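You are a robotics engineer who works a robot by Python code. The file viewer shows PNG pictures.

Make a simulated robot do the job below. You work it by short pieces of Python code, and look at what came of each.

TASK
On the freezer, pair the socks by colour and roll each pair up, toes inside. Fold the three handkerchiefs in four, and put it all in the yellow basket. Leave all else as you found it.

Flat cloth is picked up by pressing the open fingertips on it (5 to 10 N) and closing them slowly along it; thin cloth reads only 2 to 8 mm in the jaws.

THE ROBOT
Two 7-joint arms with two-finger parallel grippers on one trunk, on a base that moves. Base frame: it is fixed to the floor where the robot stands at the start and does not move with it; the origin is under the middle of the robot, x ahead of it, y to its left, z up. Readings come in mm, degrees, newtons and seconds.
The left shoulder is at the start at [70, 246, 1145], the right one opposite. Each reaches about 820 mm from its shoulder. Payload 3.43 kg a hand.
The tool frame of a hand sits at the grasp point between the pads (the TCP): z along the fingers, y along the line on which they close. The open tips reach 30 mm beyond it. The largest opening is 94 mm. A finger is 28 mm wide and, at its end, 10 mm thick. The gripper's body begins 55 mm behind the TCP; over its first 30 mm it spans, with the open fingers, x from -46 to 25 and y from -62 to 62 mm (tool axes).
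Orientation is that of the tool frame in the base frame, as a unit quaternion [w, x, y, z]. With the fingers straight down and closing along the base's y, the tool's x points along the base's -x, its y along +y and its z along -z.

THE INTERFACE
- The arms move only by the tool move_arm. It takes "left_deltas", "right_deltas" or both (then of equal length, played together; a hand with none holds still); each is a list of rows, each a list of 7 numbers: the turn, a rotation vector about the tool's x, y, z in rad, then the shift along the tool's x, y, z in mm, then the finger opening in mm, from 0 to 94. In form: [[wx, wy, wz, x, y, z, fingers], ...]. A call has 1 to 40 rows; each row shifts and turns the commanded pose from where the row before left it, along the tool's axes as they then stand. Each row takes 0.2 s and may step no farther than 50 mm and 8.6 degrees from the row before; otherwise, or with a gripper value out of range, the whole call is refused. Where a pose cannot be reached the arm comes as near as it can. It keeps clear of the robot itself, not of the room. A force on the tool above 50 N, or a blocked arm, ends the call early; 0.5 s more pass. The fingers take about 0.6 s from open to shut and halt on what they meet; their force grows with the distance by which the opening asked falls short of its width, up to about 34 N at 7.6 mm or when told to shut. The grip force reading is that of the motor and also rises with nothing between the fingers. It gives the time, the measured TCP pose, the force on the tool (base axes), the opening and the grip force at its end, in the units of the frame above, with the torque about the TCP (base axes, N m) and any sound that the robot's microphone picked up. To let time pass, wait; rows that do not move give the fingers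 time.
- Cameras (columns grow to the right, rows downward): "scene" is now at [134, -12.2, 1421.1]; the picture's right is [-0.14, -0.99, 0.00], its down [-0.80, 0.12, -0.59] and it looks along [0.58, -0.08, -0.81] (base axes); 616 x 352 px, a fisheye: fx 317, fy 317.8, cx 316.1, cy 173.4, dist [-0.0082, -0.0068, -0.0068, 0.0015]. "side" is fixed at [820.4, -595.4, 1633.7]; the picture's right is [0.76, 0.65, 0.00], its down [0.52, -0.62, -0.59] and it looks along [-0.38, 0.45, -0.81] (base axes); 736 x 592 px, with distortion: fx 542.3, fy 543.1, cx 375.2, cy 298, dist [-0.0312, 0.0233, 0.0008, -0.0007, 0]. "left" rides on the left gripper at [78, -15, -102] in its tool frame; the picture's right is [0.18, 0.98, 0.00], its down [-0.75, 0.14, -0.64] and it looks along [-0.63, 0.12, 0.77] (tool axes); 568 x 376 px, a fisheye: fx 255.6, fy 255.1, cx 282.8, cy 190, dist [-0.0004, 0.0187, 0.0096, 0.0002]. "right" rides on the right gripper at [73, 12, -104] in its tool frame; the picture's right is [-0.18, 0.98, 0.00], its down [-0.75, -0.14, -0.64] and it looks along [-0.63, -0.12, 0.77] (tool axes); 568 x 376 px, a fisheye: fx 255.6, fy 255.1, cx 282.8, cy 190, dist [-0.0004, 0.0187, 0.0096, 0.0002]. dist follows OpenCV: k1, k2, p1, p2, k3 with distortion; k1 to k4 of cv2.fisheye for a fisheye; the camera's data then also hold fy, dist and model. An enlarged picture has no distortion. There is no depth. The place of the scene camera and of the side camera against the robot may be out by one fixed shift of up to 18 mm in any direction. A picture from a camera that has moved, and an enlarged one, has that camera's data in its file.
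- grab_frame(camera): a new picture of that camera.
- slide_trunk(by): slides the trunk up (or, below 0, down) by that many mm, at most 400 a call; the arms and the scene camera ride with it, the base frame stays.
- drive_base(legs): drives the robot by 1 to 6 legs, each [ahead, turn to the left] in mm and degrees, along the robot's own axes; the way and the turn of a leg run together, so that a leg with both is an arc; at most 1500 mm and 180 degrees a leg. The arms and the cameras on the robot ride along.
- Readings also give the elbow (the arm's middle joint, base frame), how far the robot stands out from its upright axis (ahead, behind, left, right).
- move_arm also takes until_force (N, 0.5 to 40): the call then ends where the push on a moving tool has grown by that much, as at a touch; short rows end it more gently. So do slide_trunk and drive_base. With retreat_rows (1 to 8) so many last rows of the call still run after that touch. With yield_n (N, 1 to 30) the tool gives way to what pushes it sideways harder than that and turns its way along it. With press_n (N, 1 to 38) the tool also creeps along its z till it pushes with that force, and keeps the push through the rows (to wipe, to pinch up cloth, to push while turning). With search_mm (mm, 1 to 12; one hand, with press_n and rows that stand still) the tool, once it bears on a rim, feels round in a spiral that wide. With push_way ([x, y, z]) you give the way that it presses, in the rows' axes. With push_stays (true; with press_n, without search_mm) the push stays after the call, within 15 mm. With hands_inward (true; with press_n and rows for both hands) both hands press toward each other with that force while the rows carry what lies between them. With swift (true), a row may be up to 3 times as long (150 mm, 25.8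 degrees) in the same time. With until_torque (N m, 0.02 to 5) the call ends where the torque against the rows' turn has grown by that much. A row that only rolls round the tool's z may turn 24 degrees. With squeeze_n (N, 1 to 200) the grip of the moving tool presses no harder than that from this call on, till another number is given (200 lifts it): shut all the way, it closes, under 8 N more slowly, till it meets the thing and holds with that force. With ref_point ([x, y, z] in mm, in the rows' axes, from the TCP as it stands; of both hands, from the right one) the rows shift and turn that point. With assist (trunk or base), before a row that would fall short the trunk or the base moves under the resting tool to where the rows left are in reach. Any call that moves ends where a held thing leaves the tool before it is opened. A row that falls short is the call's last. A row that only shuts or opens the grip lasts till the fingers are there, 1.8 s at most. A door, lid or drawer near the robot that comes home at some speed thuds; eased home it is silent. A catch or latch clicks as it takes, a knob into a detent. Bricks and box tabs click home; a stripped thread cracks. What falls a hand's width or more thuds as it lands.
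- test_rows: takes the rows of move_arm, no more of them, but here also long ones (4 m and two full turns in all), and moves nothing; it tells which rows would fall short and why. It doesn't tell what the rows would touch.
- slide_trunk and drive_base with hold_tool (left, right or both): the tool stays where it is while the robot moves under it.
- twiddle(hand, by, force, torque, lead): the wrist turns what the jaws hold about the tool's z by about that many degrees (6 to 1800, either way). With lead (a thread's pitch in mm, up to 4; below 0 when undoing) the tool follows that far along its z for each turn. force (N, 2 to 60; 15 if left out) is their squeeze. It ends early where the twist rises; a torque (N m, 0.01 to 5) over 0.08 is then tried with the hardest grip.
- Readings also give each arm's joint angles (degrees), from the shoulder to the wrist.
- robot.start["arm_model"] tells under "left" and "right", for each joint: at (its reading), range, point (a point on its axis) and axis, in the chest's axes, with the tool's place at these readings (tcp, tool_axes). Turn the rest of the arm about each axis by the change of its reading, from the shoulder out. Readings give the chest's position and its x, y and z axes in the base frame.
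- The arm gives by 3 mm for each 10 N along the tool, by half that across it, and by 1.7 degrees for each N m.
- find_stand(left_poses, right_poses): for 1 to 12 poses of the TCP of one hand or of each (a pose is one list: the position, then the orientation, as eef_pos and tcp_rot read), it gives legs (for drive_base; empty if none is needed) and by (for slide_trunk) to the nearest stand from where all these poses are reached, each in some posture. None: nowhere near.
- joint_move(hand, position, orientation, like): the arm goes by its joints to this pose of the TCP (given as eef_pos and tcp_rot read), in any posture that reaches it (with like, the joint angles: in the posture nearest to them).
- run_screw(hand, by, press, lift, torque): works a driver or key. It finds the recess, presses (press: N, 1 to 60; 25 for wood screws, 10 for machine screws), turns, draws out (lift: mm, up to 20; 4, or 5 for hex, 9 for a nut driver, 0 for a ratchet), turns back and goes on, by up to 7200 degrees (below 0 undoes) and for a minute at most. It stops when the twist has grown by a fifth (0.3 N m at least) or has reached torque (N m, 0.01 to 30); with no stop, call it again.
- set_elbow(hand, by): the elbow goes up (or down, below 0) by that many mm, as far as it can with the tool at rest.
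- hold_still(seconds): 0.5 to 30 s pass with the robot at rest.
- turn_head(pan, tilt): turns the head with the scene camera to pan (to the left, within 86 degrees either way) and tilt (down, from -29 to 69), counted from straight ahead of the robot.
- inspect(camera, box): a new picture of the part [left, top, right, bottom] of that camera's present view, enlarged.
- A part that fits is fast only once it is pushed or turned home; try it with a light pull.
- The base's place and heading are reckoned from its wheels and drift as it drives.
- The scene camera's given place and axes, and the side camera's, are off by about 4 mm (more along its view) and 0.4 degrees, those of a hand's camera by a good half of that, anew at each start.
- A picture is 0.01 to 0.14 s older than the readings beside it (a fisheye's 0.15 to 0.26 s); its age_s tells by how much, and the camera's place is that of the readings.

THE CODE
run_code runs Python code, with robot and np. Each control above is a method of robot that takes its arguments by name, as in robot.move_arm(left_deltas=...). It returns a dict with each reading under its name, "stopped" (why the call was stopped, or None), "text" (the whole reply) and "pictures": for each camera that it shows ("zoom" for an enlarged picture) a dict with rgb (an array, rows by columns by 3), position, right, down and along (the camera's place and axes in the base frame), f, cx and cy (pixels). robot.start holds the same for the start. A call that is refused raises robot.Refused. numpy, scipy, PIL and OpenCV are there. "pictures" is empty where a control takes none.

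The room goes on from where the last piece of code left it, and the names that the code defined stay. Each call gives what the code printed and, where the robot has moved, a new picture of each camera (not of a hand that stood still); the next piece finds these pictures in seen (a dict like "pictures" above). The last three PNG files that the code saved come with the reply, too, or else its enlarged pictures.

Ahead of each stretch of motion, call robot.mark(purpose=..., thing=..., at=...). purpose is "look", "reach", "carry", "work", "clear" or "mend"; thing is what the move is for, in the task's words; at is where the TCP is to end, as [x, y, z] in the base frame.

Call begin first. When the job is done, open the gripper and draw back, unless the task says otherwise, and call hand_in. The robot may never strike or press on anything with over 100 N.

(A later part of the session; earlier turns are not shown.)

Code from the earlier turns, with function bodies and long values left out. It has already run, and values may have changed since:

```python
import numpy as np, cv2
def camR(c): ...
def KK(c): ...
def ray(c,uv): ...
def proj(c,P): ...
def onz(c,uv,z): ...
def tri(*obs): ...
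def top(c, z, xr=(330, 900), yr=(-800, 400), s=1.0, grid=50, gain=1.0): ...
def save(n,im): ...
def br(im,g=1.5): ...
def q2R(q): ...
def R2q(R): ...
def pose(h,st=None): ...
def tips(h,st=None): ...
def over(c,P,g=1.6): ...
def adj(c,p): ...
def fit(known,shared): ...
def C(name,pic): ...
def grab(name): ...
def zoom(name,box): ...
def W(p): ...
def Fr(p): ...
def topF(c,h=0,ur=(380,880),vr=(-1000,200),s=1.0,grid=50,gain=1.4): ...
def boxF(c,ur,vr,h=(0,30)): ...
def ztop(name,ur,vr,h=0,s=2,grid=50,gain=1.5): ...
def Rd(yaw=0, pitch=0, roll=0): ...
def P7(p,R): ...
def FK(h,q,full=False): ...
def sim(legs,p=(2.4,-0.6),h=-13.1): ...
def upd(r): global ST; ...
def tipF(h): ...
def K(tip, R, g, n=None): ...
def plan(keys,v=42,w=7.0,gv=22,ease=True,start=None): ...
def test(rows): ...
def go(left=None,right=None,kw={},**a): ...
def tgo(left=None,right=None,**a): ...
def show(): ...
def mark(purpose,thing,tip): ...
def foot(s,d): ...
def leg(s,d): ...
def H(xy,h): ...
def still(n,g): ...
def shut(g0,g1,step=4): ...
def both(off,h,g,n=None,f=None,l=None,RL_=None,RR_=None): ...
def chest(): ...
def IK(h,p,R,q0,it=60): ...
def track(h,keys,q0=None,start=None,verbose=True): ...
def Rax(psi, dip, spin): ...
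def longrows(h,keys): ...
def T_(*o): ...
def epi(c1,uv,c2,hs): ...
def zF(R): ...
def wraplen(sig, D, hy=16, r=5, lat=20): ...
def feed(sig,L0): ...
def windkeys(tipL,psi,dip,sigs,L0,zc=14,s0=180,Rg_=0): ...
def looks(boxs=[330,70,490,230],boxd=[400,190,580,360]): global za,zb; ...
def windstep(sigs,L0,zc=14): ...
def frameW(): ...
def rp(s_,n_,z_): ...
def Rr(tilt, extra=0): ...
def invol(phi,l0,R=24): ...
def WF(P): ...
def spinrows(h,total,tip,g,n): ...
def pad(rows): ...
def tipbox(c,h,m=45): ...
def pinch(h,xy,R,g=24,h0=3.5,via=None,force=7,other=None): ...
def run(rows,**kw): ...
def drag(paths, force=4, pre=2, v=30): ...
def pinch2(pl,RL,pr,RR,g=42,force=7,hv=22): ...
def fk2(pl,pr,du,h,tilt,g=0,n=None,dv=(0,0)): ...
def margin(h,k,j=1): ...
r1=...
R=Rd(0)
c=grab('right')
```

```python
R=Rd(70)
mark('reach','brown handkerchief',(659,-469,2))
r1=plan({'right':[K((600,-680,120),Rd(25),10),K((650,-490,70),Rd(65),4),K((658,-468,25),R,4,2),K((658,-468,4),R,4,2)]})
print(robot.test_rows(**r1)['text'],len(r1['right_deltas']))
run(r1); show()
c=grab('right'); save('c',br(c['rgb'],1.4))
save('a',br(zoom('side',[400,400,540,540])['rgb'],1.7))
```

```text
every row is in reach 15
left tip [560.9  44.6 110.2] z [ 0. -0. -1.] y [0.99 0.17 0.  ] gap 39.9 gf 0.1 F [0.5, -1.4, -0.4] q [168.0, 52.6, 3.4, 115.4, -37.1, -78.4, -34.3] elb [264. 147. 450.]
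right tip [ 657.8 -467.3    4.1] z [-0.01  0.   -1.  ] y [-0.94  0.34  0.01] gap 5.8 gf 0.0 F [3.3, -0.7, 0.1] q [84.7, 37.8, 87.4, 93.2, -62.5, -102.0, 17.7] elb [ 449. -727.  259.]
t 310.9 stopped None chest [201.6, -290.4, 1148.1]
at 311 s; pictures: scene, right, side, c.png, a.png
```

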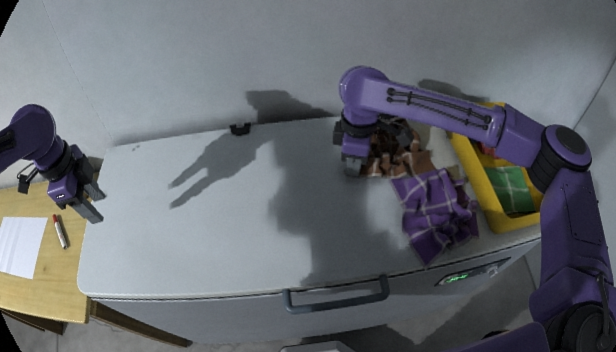

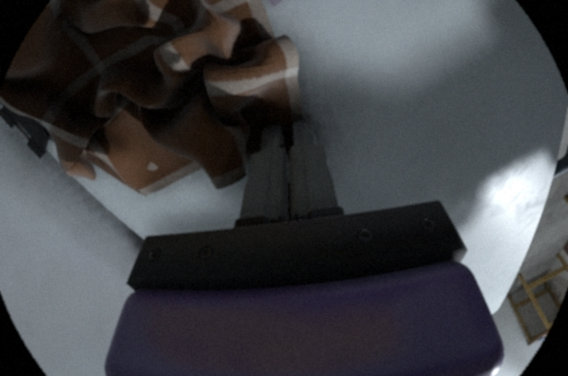

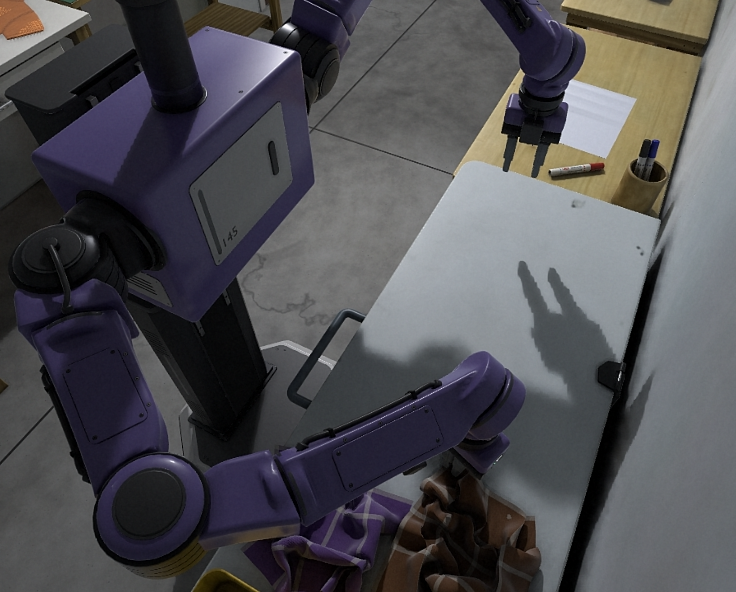

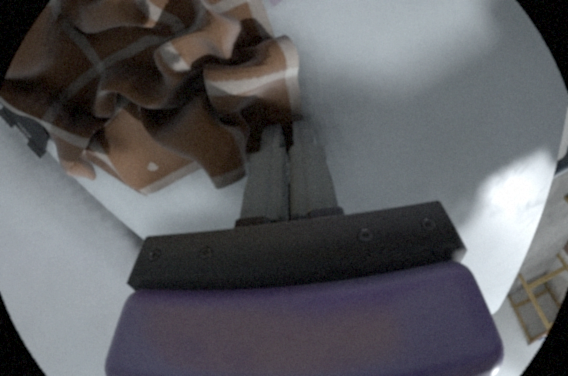

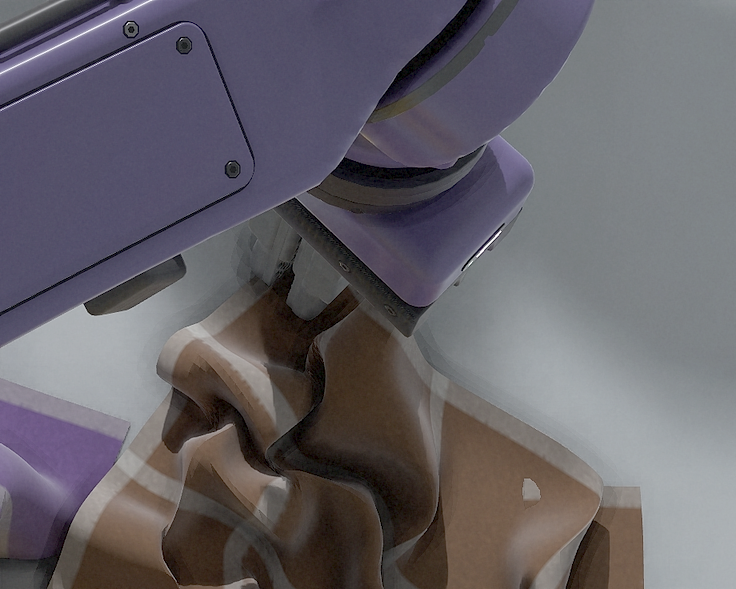

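```python
R=Rd(70)
mark('work','brown handkerchief',(525,-175,2))
drag({'right':[((650,-370),R,4),((595,-265),R,4),((525,-175),R,4)]},force=4.5,pre=3,v=28); show()
save('a',ztop('scene',(390,850),(-750,-100),2,1.8,gain=1.6))
save('b',ztop('side',(390,850),(-750,-100),2,1.8,gain=2.0))
c=grab('right'); save('c',br(c['rgb'],1.4))
```

```text
left tip [560.4  44.7 110.4] z [ 0.  0. -1.] y [0.99 0.17 0.  ] gap 39.9 gf 0.1 F [0.5, -1.4, -0.6] q [168.0, 52.6, 3.4, 115.4, -37.1, -78.4, -34.3] elb [264. 147. 450.]
right tip [ 525.7 -174.9    1.5] z [ 0.01 -0.01 -1.  ] y [-0.94  0.34 -0.01] gap 3.8 gf 0.1 F [4.0, -1.8, 5.2] q [93.6, -8.9, 76.6, 79.9, -56.9, -92.1, 45.5] elb [ 483. -499.  294.]
t 314.6 stopped None chest [201.2, -290.6, 1148.1]
at 315 s; pictures: scene, right, side, a.png, b.png, c.png
```

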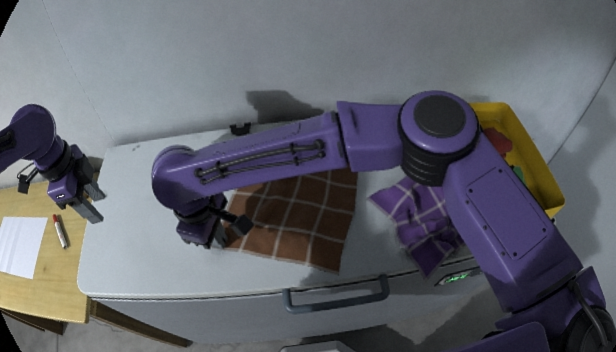

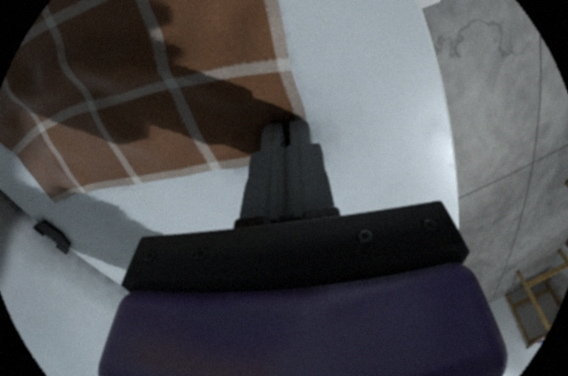

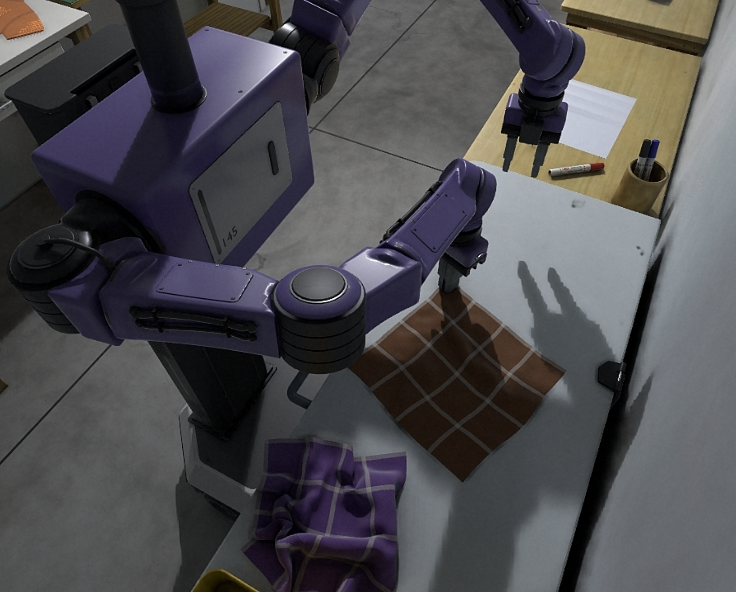

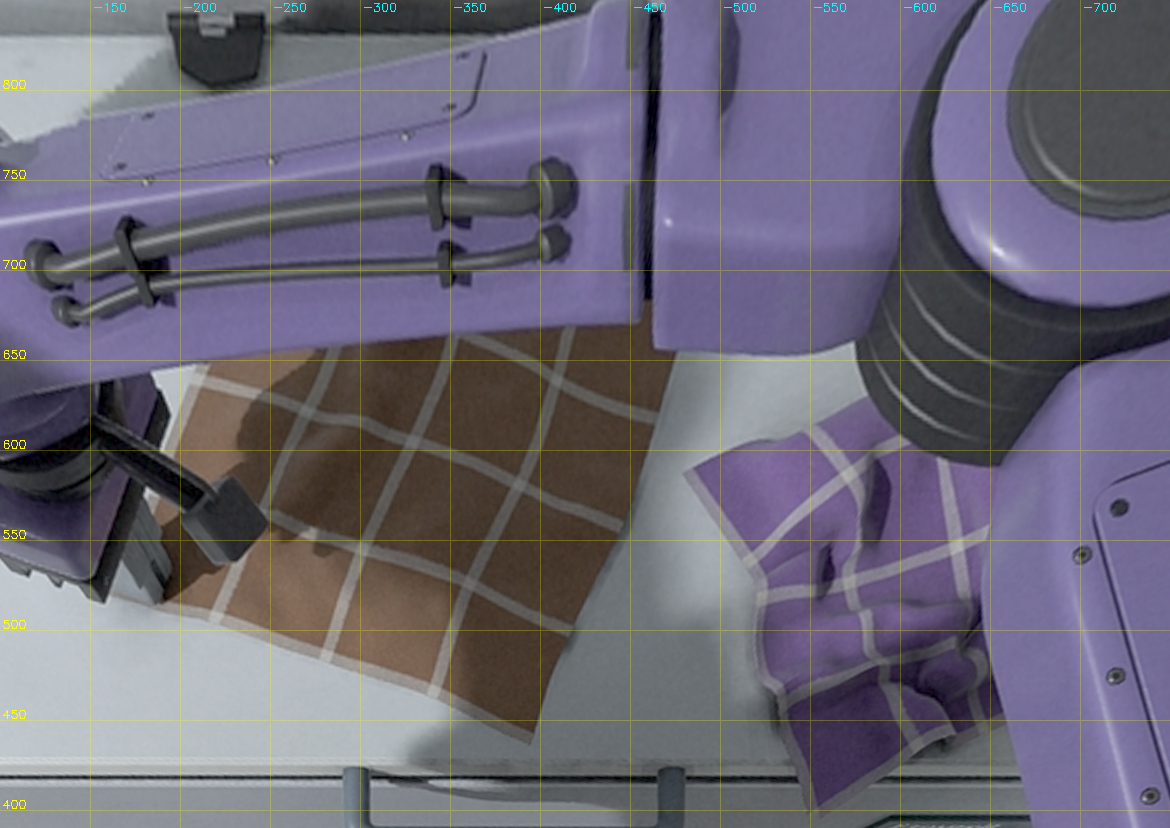

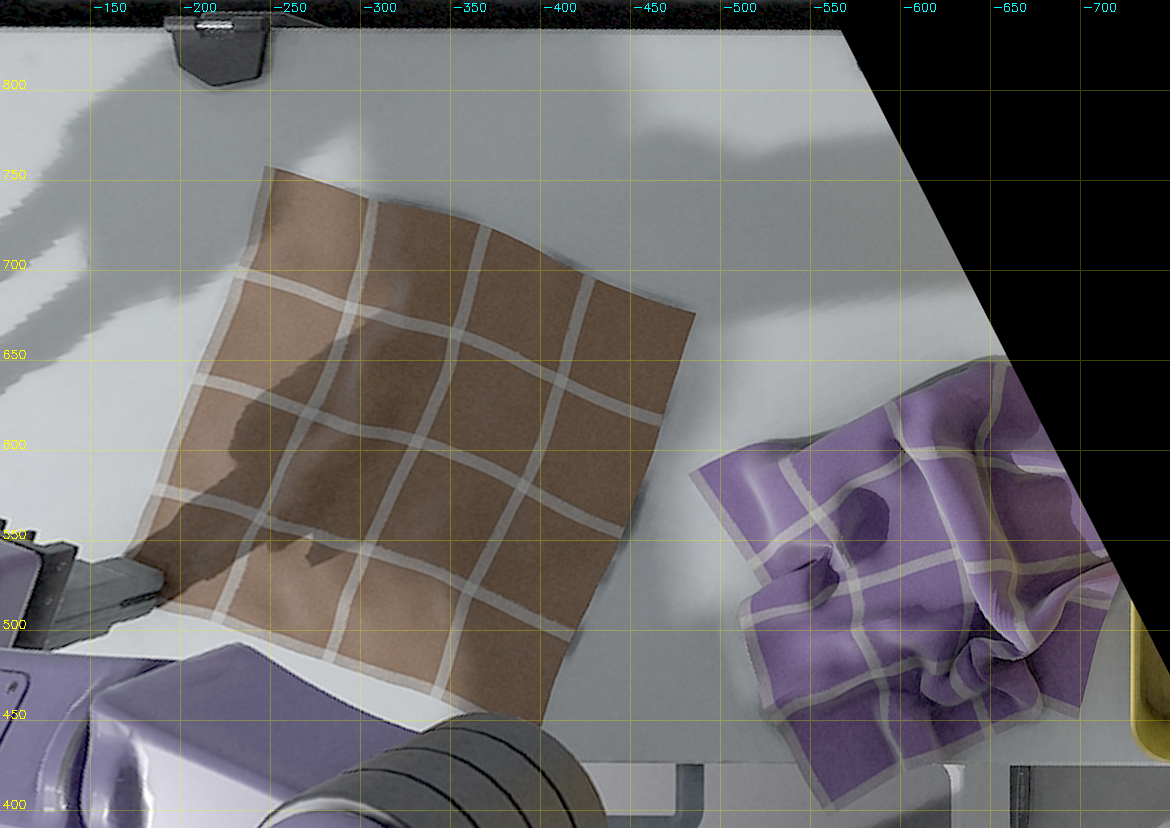

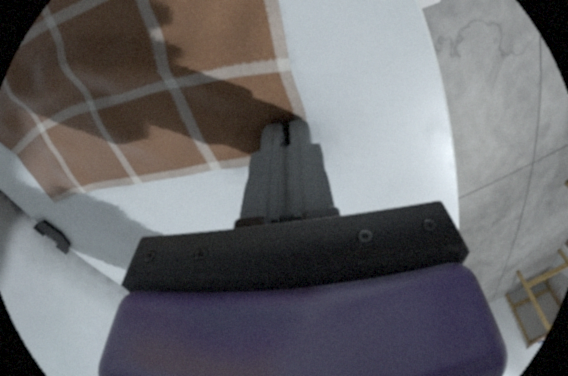

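```python
def pair(cen,ang,h,g,half=98,n=None):
    d=np.array([np.sin(np.radians(ang)),np.cos(np.radians(ang))]);cen=np.array(cen,float)
    return K(H(cen+half*d,h),Rd(-90-ang),g,n),K(H(cen-half*d,h),Rd(90-ang),g,n)
cen=(596,-325);ang=19.4
a=pair(cen,ang,24,44);b=pair(cen,ang,4,44,n=2)
L=[K((565,35,105),Rd(-82),40,1.5),a[0],b[0]];Rr=[K((527,-184,20),Rd(70),12,1.5),a[1],b[1]]
rows=plan({'left':L,'right':Rr}); t=robot.test_rows(**rows)['text']; print(t,len(rows['left_deltas']))
track('left',L);track('right',Rr)
if 'every row' in t:
    mark('reach','brown handkerchief',(563,-417,2))
    run(rows); show()
    save('a',ztop('scene',(390,850),(-600,-100),2,2,gain=1.6))
    c=grab('right'); save('c',topF(c,1,(480,660),(-520,-340),4,grid=20,gain=1.8))
    c=grab('left'); save('b',topF(c,1,(540,720),(-310,-130),4,grid=20,gain=1.6))
```

```text
every row is in reach 14
left [565.  35. 105.] [165.  50.   5. 115. -37. -76. -36.] err 0.002 elb [274. 140. 457.]
left [ 629. -233.   24.] [125.  16.  40.  98. -37. -63. -38.] err 0.0 elb [444. -20. 428.]
left [ 629. -233.    4.] [123.  15.  40.  97. -39. -60. -39.] err 0.0 elb [451. -24. 418.]
right [ 527. -184.   20.] [ 96.  -7.  78.  82. -55. -94.  46.] err 0.001 elb [ 485. -511.  305.]
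right [ 563. -417.   24.] [ 98.  37.  75. 113. -60. -94.  32.] err 0.0 elb [ 449. -726.  311.]
right [ 563. -417.    4.] [ 96.  37.  74. 112. -63. -92.  32.] err 0.001 elb [ 450. -724.  300.]
left tip [ 629.4 -233.4    4.5] z [ 0.  0. -1.] y [ 0.94 -0.33  0.  ] gap 43.9 gf 0.1 F [0.9, -2.1, -0.4] q [123.4, 14.8, 39.5, 97.3, -38.4, -60.5, -38.6] elb [450. -25. 418.]
right tip [ 562.8 -417.2    1.6] z [-0.  0. -1.] y [-0.94  0.34  0.  ] gap 43.8 gf 0.0 F [3.4, -2.9, 4.2] q [96.0, 37.2, 74.1, 112.7, -63.2, -91.3, 31.7] elb [ 450. -726.  298.]
t 317.7 stopped None chest [201.6, -290.5, 1145.1]
at 318 s; pictures: scene, right, left, side, a.png, c.png, b.png
```

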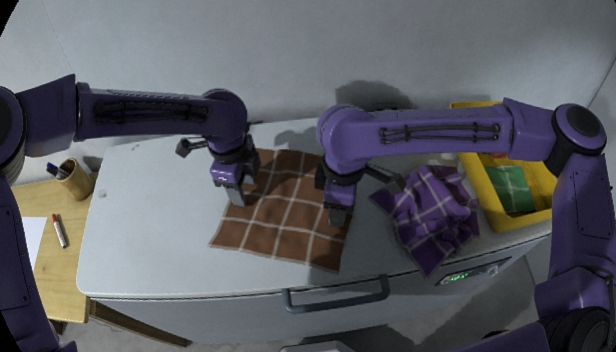

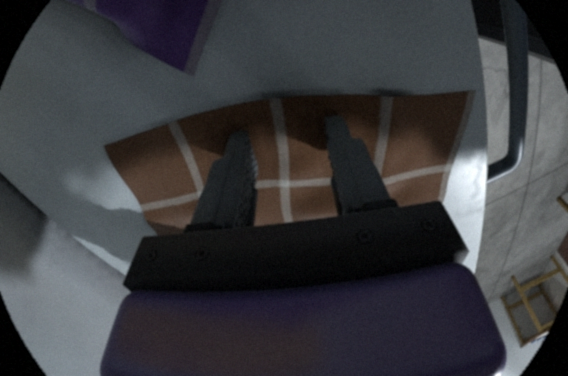

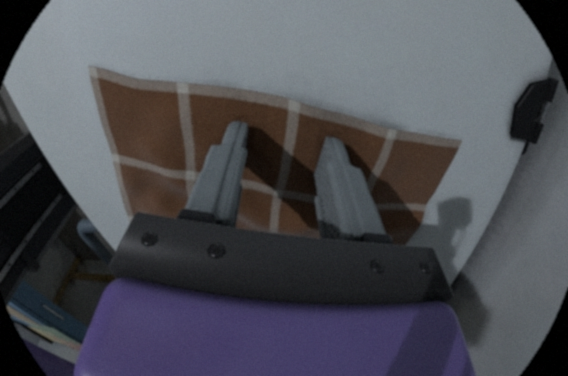

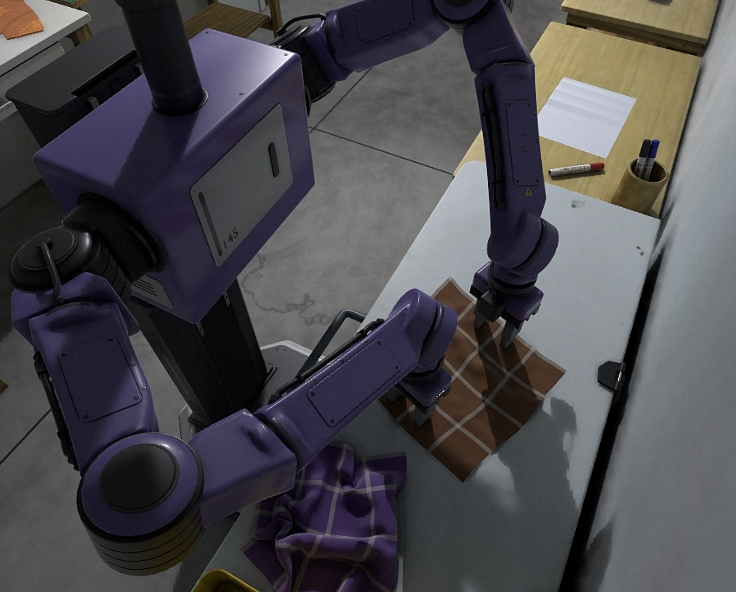

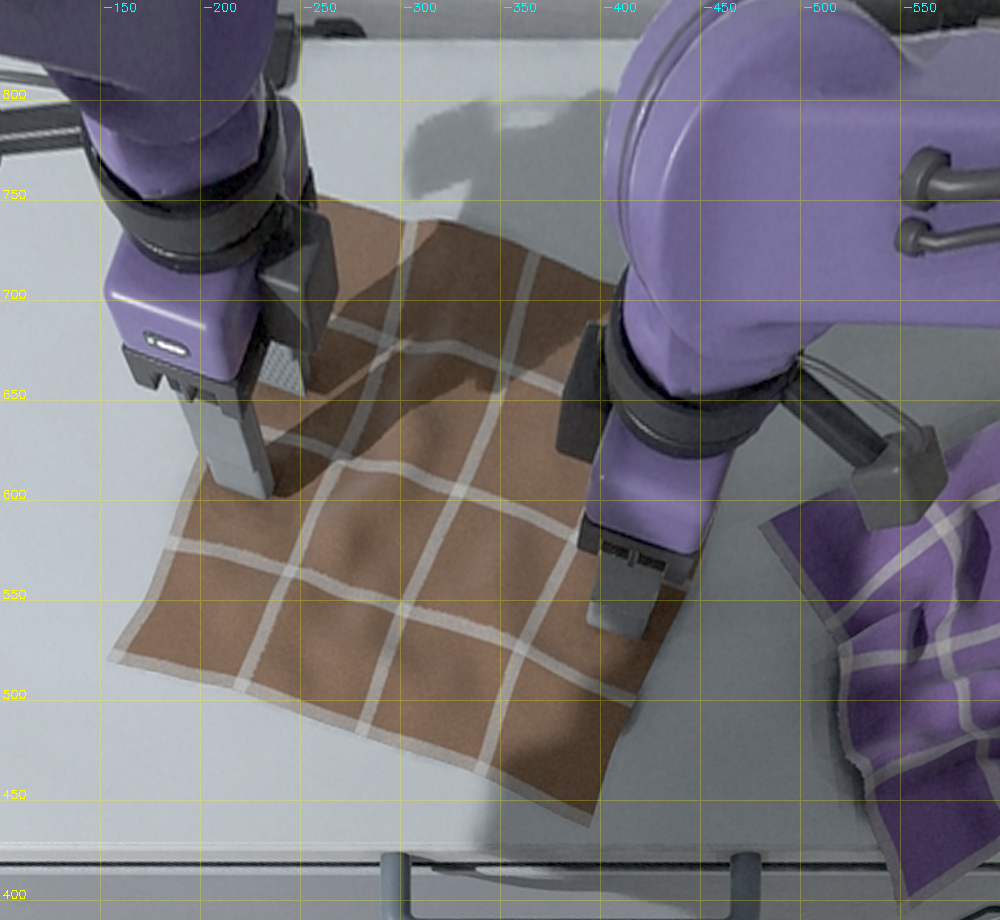

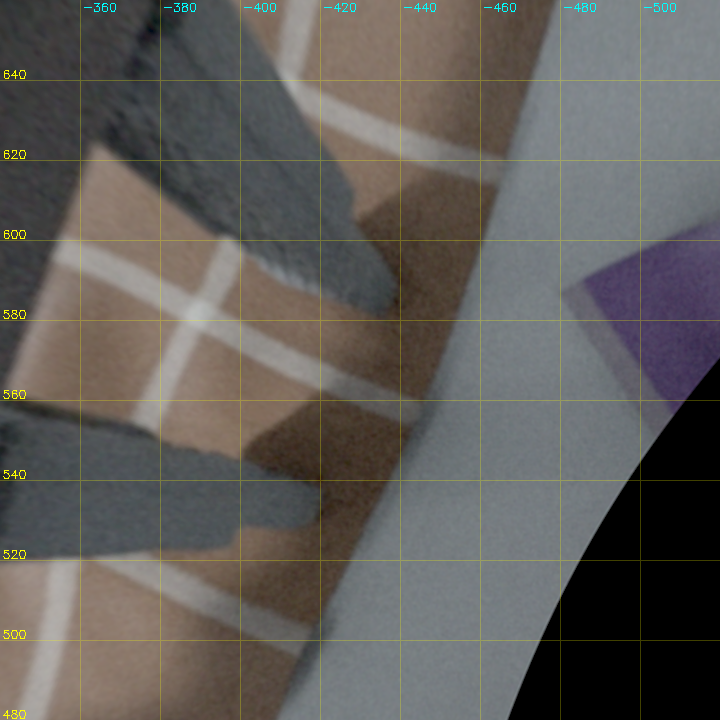

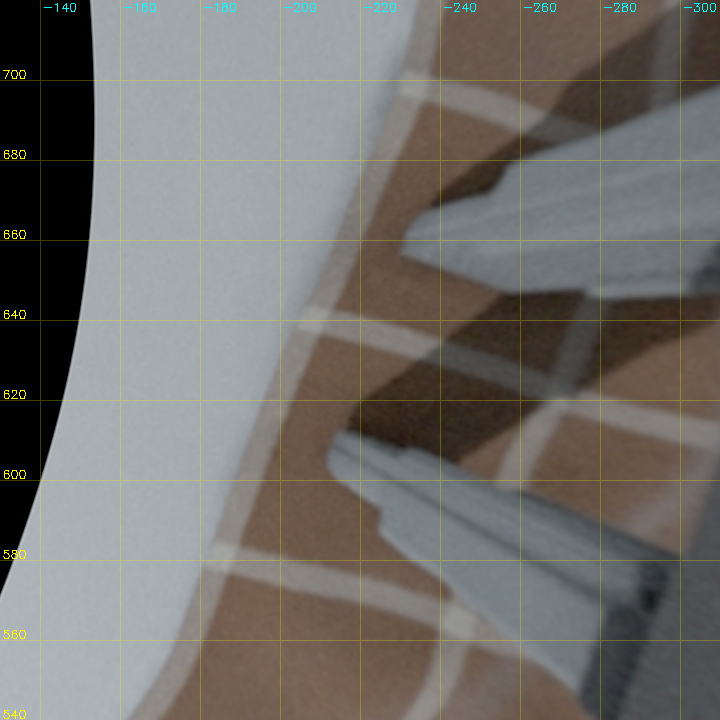

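```python
mark('work','brown handkerchief',(563,-417,2))
rs=still(3,44)+shut(44,0,3.5)+still(1,0)
run({'left_deltas':rs,'right_deltas':rs},press_n=7); show()
save('a',br(zoom('scene',[190,130,390,290])['rgb'],1.3))
```

```text
left tip [ 629.  -233.2    1.1] z [ 0.  0. -1.] y [ 0.94 -0.33 -0.  ] gap 1.9 gf 34.0 F [0.3, -2.1, 7.8] q [123.0, 14.3, 39.1, 96.8, -38.2, -60.2, -39.0] elb [451. -27. 416.]
right tip [ 562.1 -417.     1.6] z [ 0.    0.01 -1.  ] y [-0.94  0.33  0.  ] gap 2.2 gf 18.4 F [3.5, -2.3, 5.3] q [96.5, 37.0, 73.5, 112.6, -63.1, -90.8, 31.5] elb [ 450. -725.  300.]
t 326.4 stopped None chest [200.5, -290.9, 1145.0]
at 326 s; pictures: scene, right, left, side, a.png
```

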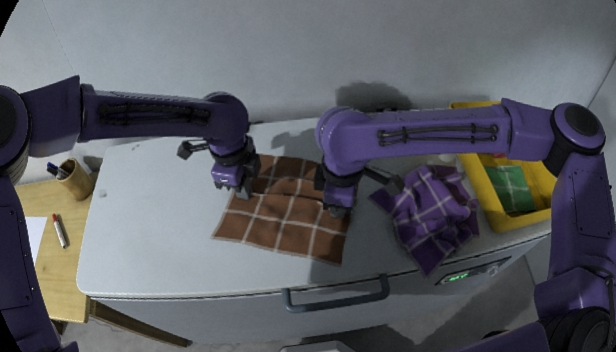

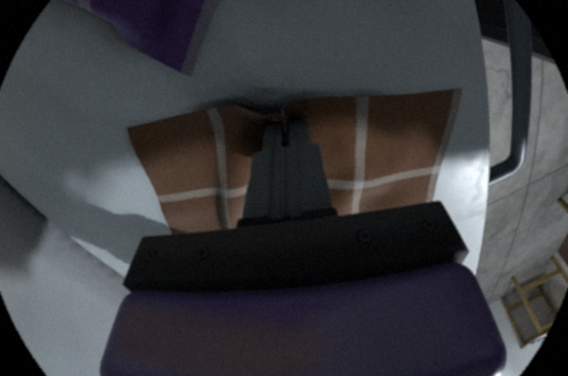

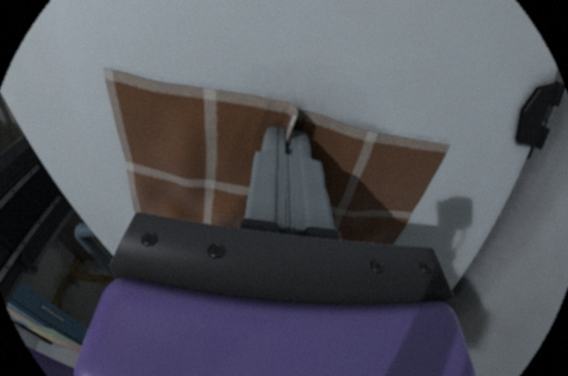

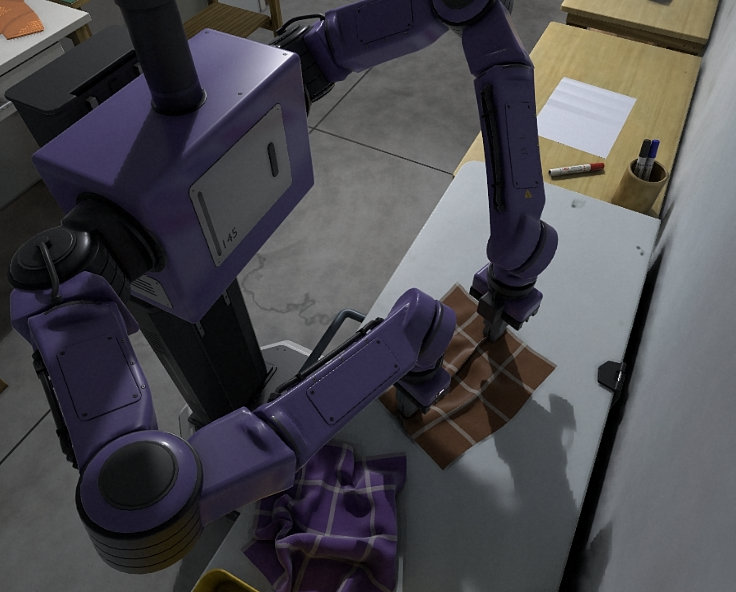

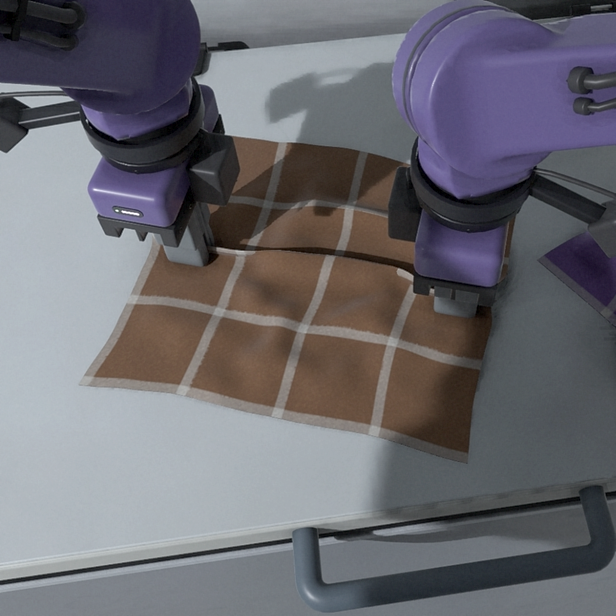

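```python
ks=[pair((604,-322),19,65,0,n=4),pair((645,-303),12,134,0,n=4),pair((618,-290),9,112,0,n=3),pair((562,-276),6,52,0,n=4),pair((515,-268),5,8,0,n=4)]
L=[k[0] for k in ks];Rr=[k[1] for k in ks]
rows=plan({'left':L,'right':Rr}); t=robot.test_rows(**rows)['text']; print(t,len(rows['left_deltas']))
track('left',L);track('right',Rr)
if 'every row' in t:
    mark('work','brown handkerchief',(506,-366,8))
    run(rows); show()
    save('a',ztop('scene',(400,750),(-520,-80),2,2.2,gain=1.6))
    save('b',ztop('side',(400,750),(-520,-80),2,2.2,gain=2))
```

```text
every row is in reach 20
left [ 636. -229.   65.] [129.  17.  42.  96. -31. -69. -39.] err 0.0 elb [431. -15. 442.]
left [ 665. -207.  134.] [134.  18.  42.  89. -21. -81. -37.] err 0.0 elb [416.  -9. 459.]
left [ 633. -193.  112.] [137.  22.  39.  99. -25. -74. -33.] err 0.0 elb [402.  10. 467.]
left [ 572. -179.   52.] [139.  25.  33. 115. -37. -59. -27.] err 0.0 elb [392.  25. 469.]
left [ 524. -170.    8.] [140.  23.  28. 125. -48. -48. -21.] err 0.0 elb [393.  21. 471.]
right [ 572. -415.   65.] [104.  37.  76. 111. -52. -97.  31.] err 0.0 elb [ 446. -722.  332.]
right [ 625. -399.  134.] [ 108.   29.   81.   96.  -41. -107.   21.] err 0.0 elb [ 457. -690.  357.]
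right [ 603. -387.  112.] [ 106.   30.   81.  100.  -44. -104.   21.] err 0.002 elb [ 459. -690.  348.]
right [ 552. -373.   52.] [101.  30.  78. 111. -54. -97.  25.] err 0.0 elb [ 463. -693.  323.]
right [ 506. -366.    8.] [ 97.  29.  75. 118. -63. -92.  31.] err 0.0 elb [ 467. -690.  304.]
left tip [ 523.2 -169.8    4. ] z [ 0. -0. -1.] y [ 1.   -0.09  0.  ] gap 1.9 gf 34.5 F [0.8, -1.7, 0.0] q [139.2, 23.0, 27.5, 125.8, -49.6, -46.1, -19.8] elb [397.  19. 472.]
right tip [ 506.9 -366.2    5.1] z [-0.01 -0.   -1.  ] y [-1.    0.09  0.01] gap 2.2 gf 17.9 F [3.9, -2.1, 0.4] q [95.9, 29.5, 74.8, 118.0, -63.6, -91.6, 30.6] elb [ 469. -690.  303.]
t 331.0 stopped None chest [201.6, -290.4, 1148.1]
at 331 s; pictures: scene, right, left, side, a.png, b.png
```

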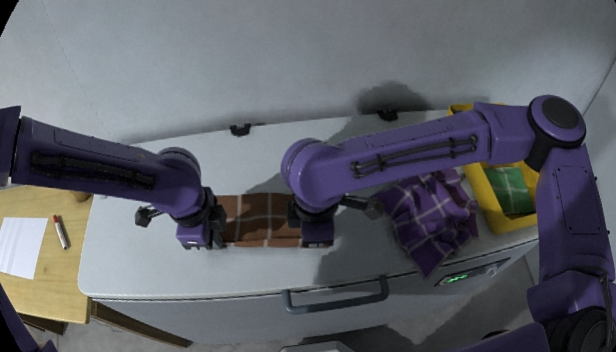

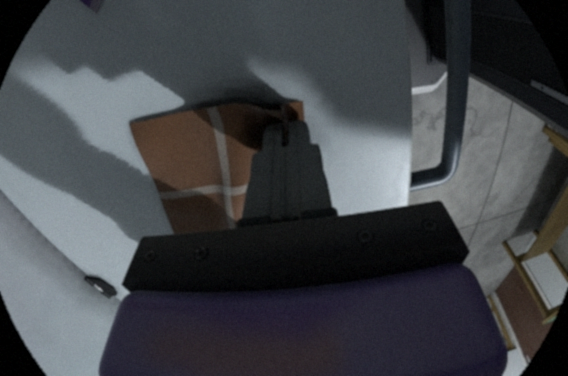

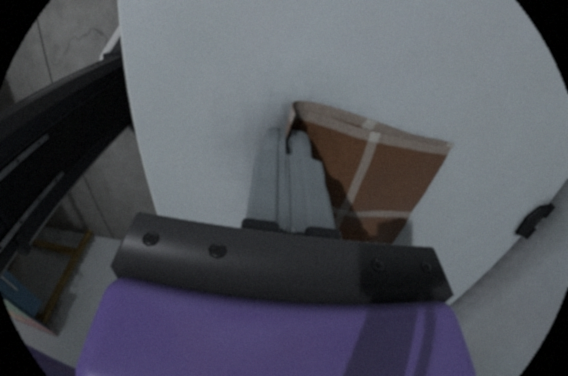

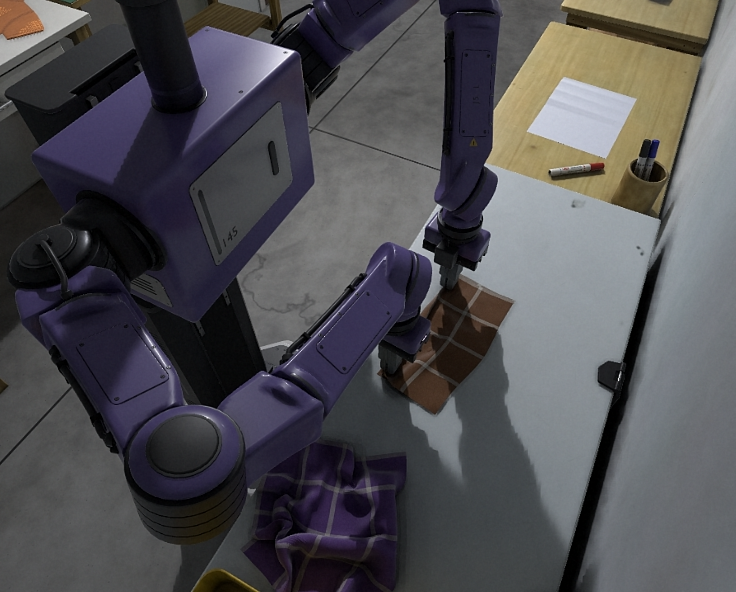

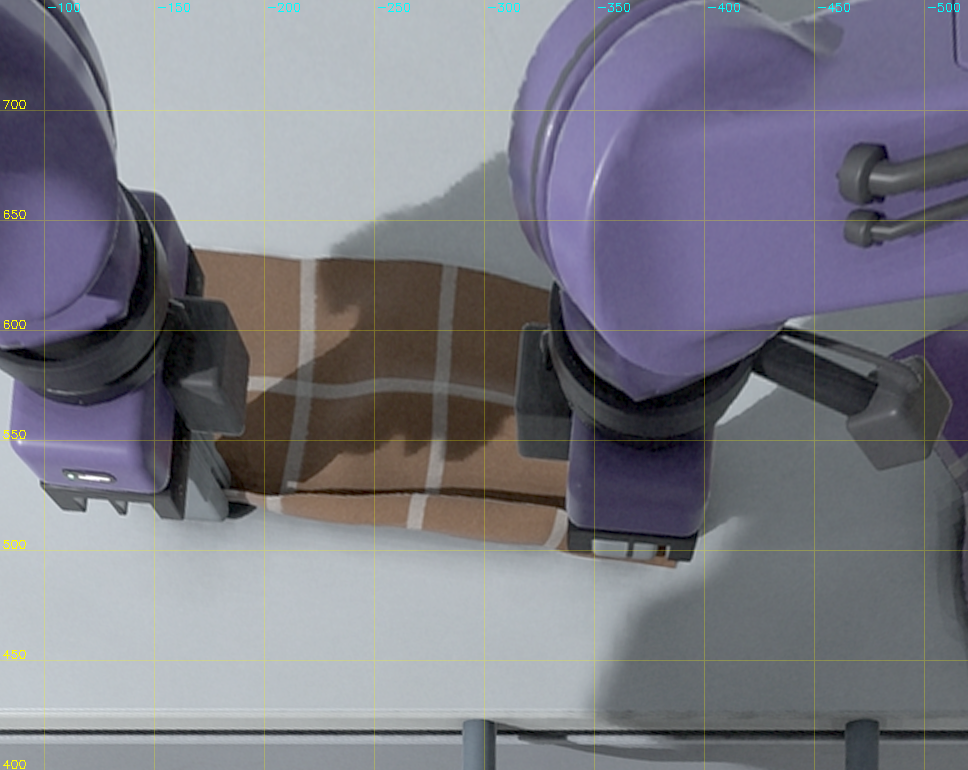

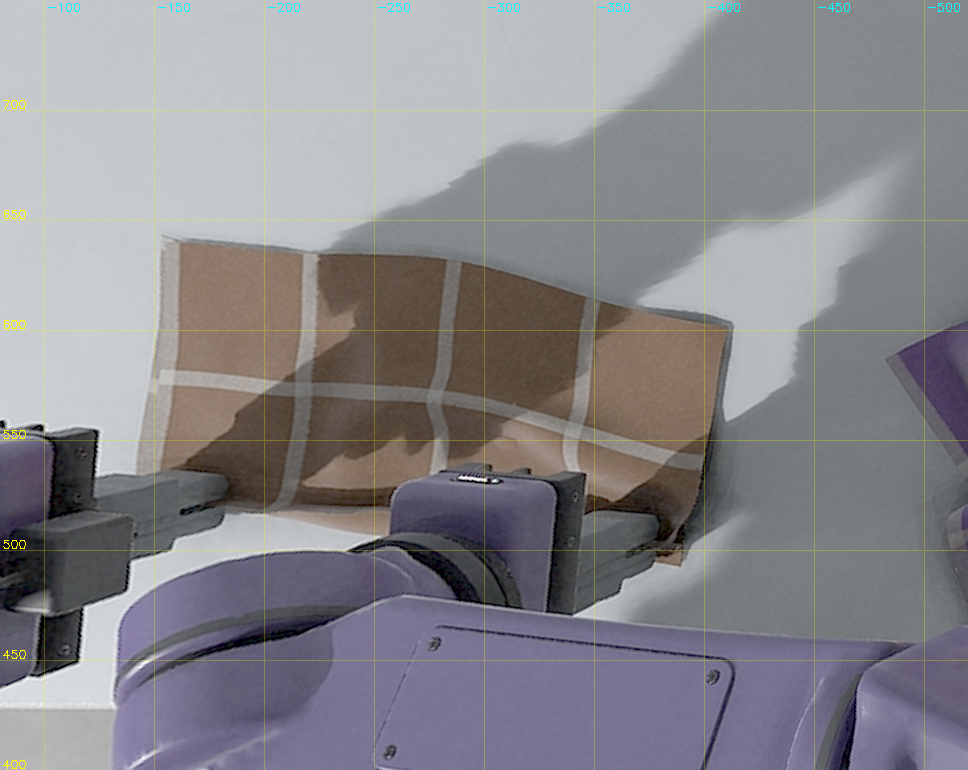

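```python
ks=[pair((514,-268),5,7,24,n=2.5),pair((499,-267),5,15,28,n=2),pair((488,-266),5,40,32,n=2)]
L=[k[0] for k in ks]+[K((530,-50,90),Rd(-92),44)];Rr=[k[1] for k in ks]+[K((545,-290,70),Rd(10),44)]
rows=plan({'left':L,'right':Rr}); t=robot.test_rows(**rows)['text']; print(t,len(rows['left_deltas']))
track('left',L);track('right',Rr)
if 'every row' in t:
    mark('clear','brown handkerchief',(545,-290,70))
    run(rows); show()
    save('a',ztop('scene',(430,700),(-470,-100),2,2.5,gain=1.6))
    save('b',ztop('side',(430,700),(-470,-100),2,2.5,gain=2))
    c=grab('right'); save('c',topF(c,2,(430,700),(-470,-100),2.5,gain=1.6))
```

```text
every row is in reach 19
left [ 523. -170.    7.] [139.  23.  28. 126. -49. -47. -20.] err 0.0 elb [396.  20. 473.]
left [ 508. -169.   15.] [142.  24.  27. 129. -49. -47. -19.] err 0.0 elb [385.  23. 481.]
left [ 497. -168.   40.] [147.  26.  28. 132. -45. -50. -19.] err 0.002 elb [365.  34. 493.]
left [530. -50.  90.] [162.  45.  12. 127. -40. -68. -33.] err 0.0 elb [290. 118. 475.]
right [ 505. -366.    7.] [ 96.  29.  75. 118. -64. -92.  31.] err 0.0 elb [ 468. -690.  304.]
right [ 490. -365.   15.] [ 98.  30.  75. 121. -63. -92.  34.] err 0.001 elb [ 467. -691.  310.]
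right [ 479. -364.   40.] [101.  30.  77. 124. -58. -94.  36.] err 0.001 elb [ 465. -693.  327.]
right [ 545. -290.   70.] [113.  12.  70. 101. -45. -85.  97.] err 0.002 elb [ 473. -604.  385.]
left tip [530.4 -50.2  89.5] z [-0. -0. -1.] y [ 1.   -0.04 -0.  ] gap 43.6 gf 0.1 F [0.4, -1.8, -0.5] q [162.2, 44.9, 12.5, 127.1, -39.6, -68.0, -33.7] elb [290. 119. 473.]
right tip [ 545.  -289.9   69.9] z [ 0.01  0.01 -1.  ] y [-0.17  0.98  0.  ] gap 43.4 gf 0.1 F [0.3, -0.7, -0.3] q [113.6, 11.5, 68.9, 101.2, -45.4, -83.9, 96.3] elb [ 471. -603.  389.]
t 335.5 stopped None chest [201.5, -290.5, 1147.7]
at 336 s; pictures: scene, right, left, side, a.png, b.png, c.png
```

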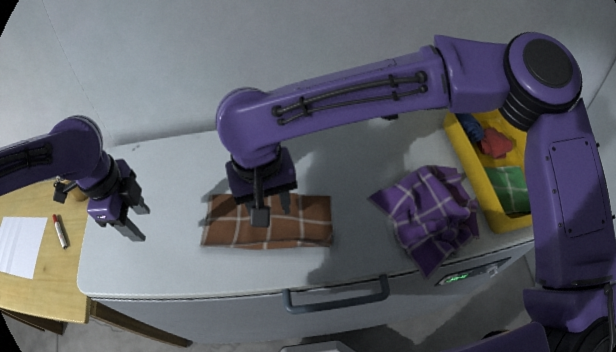

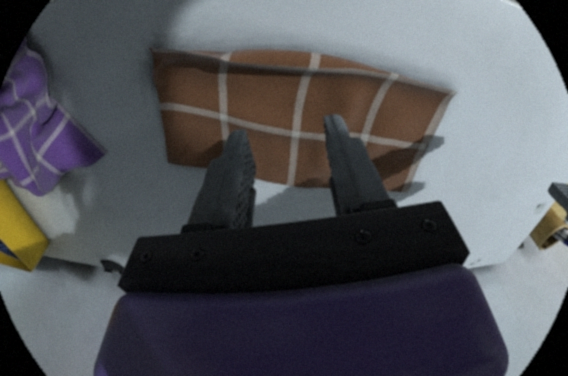

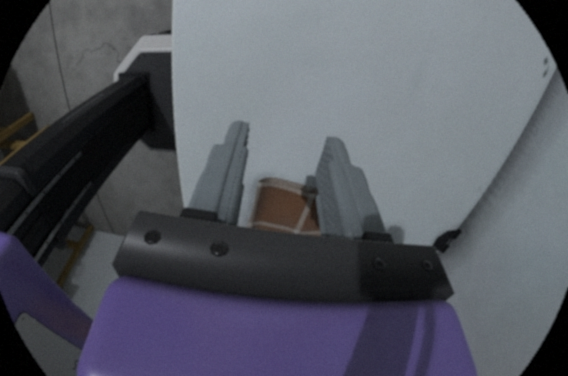

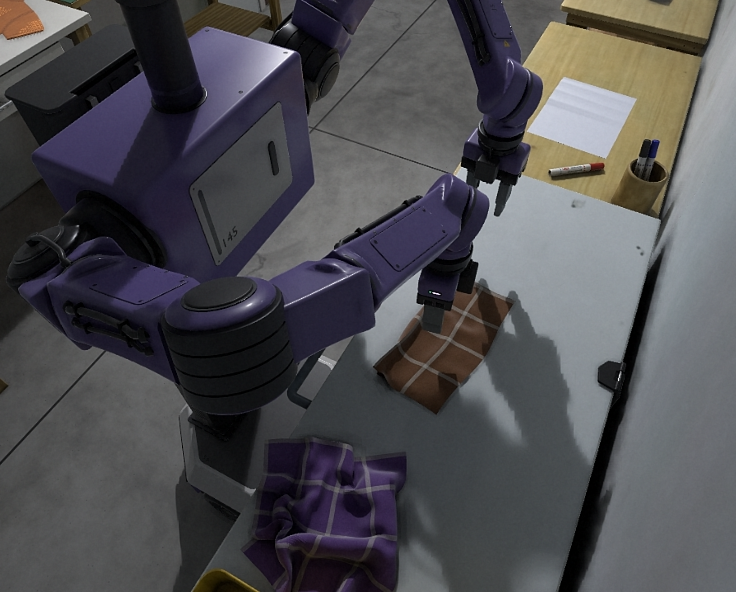

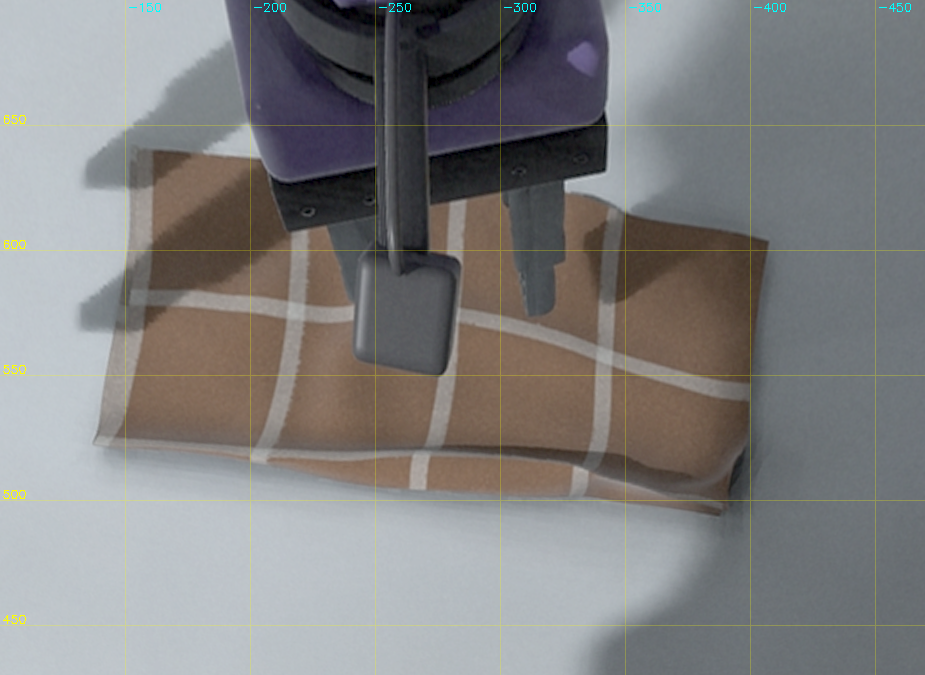

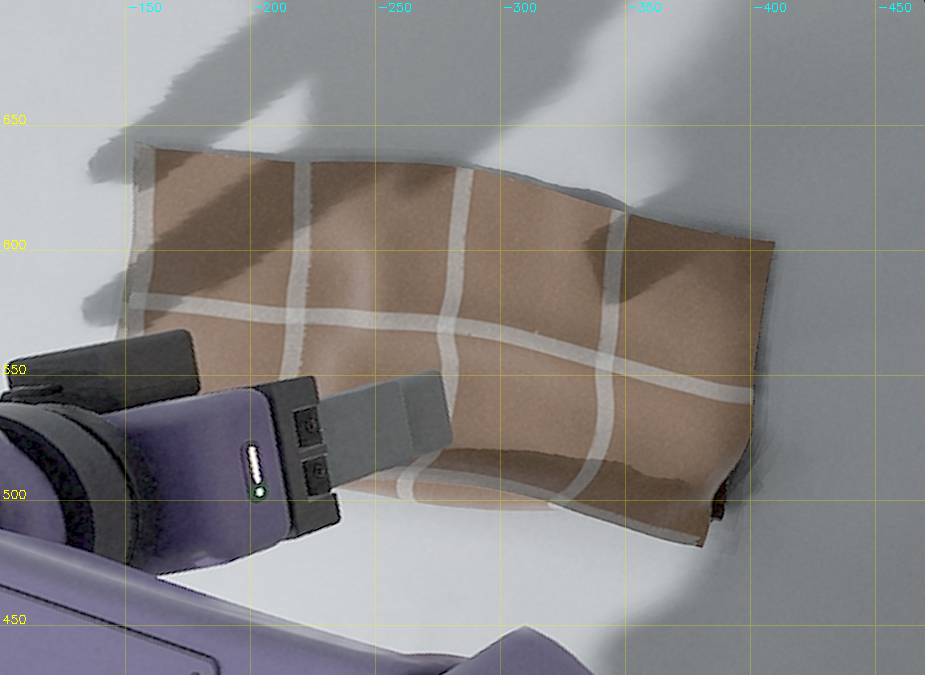

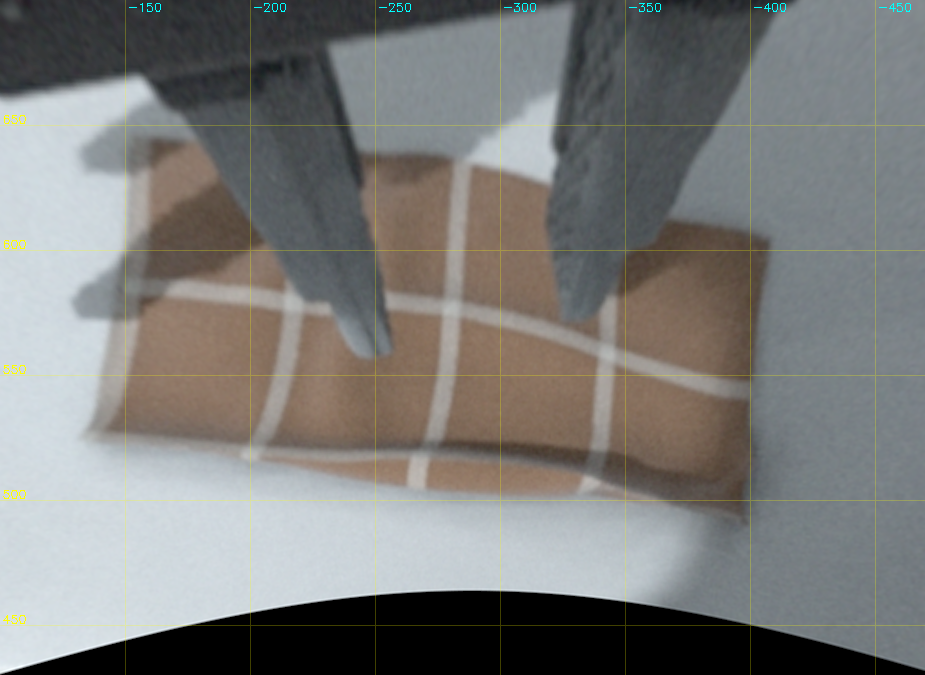

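```python
save('a',br(zoom('side',[355,340,445,420])['rgb'],2.2))
save('b',br(zoom('scene',[270,195,350,265])['rgb'],1.6))
save('c',br(zoom('right',[130,20,330,150])['rgb'],1.6))
```

```text
at 336 s; pictures: a.png, b.png, c.png
```

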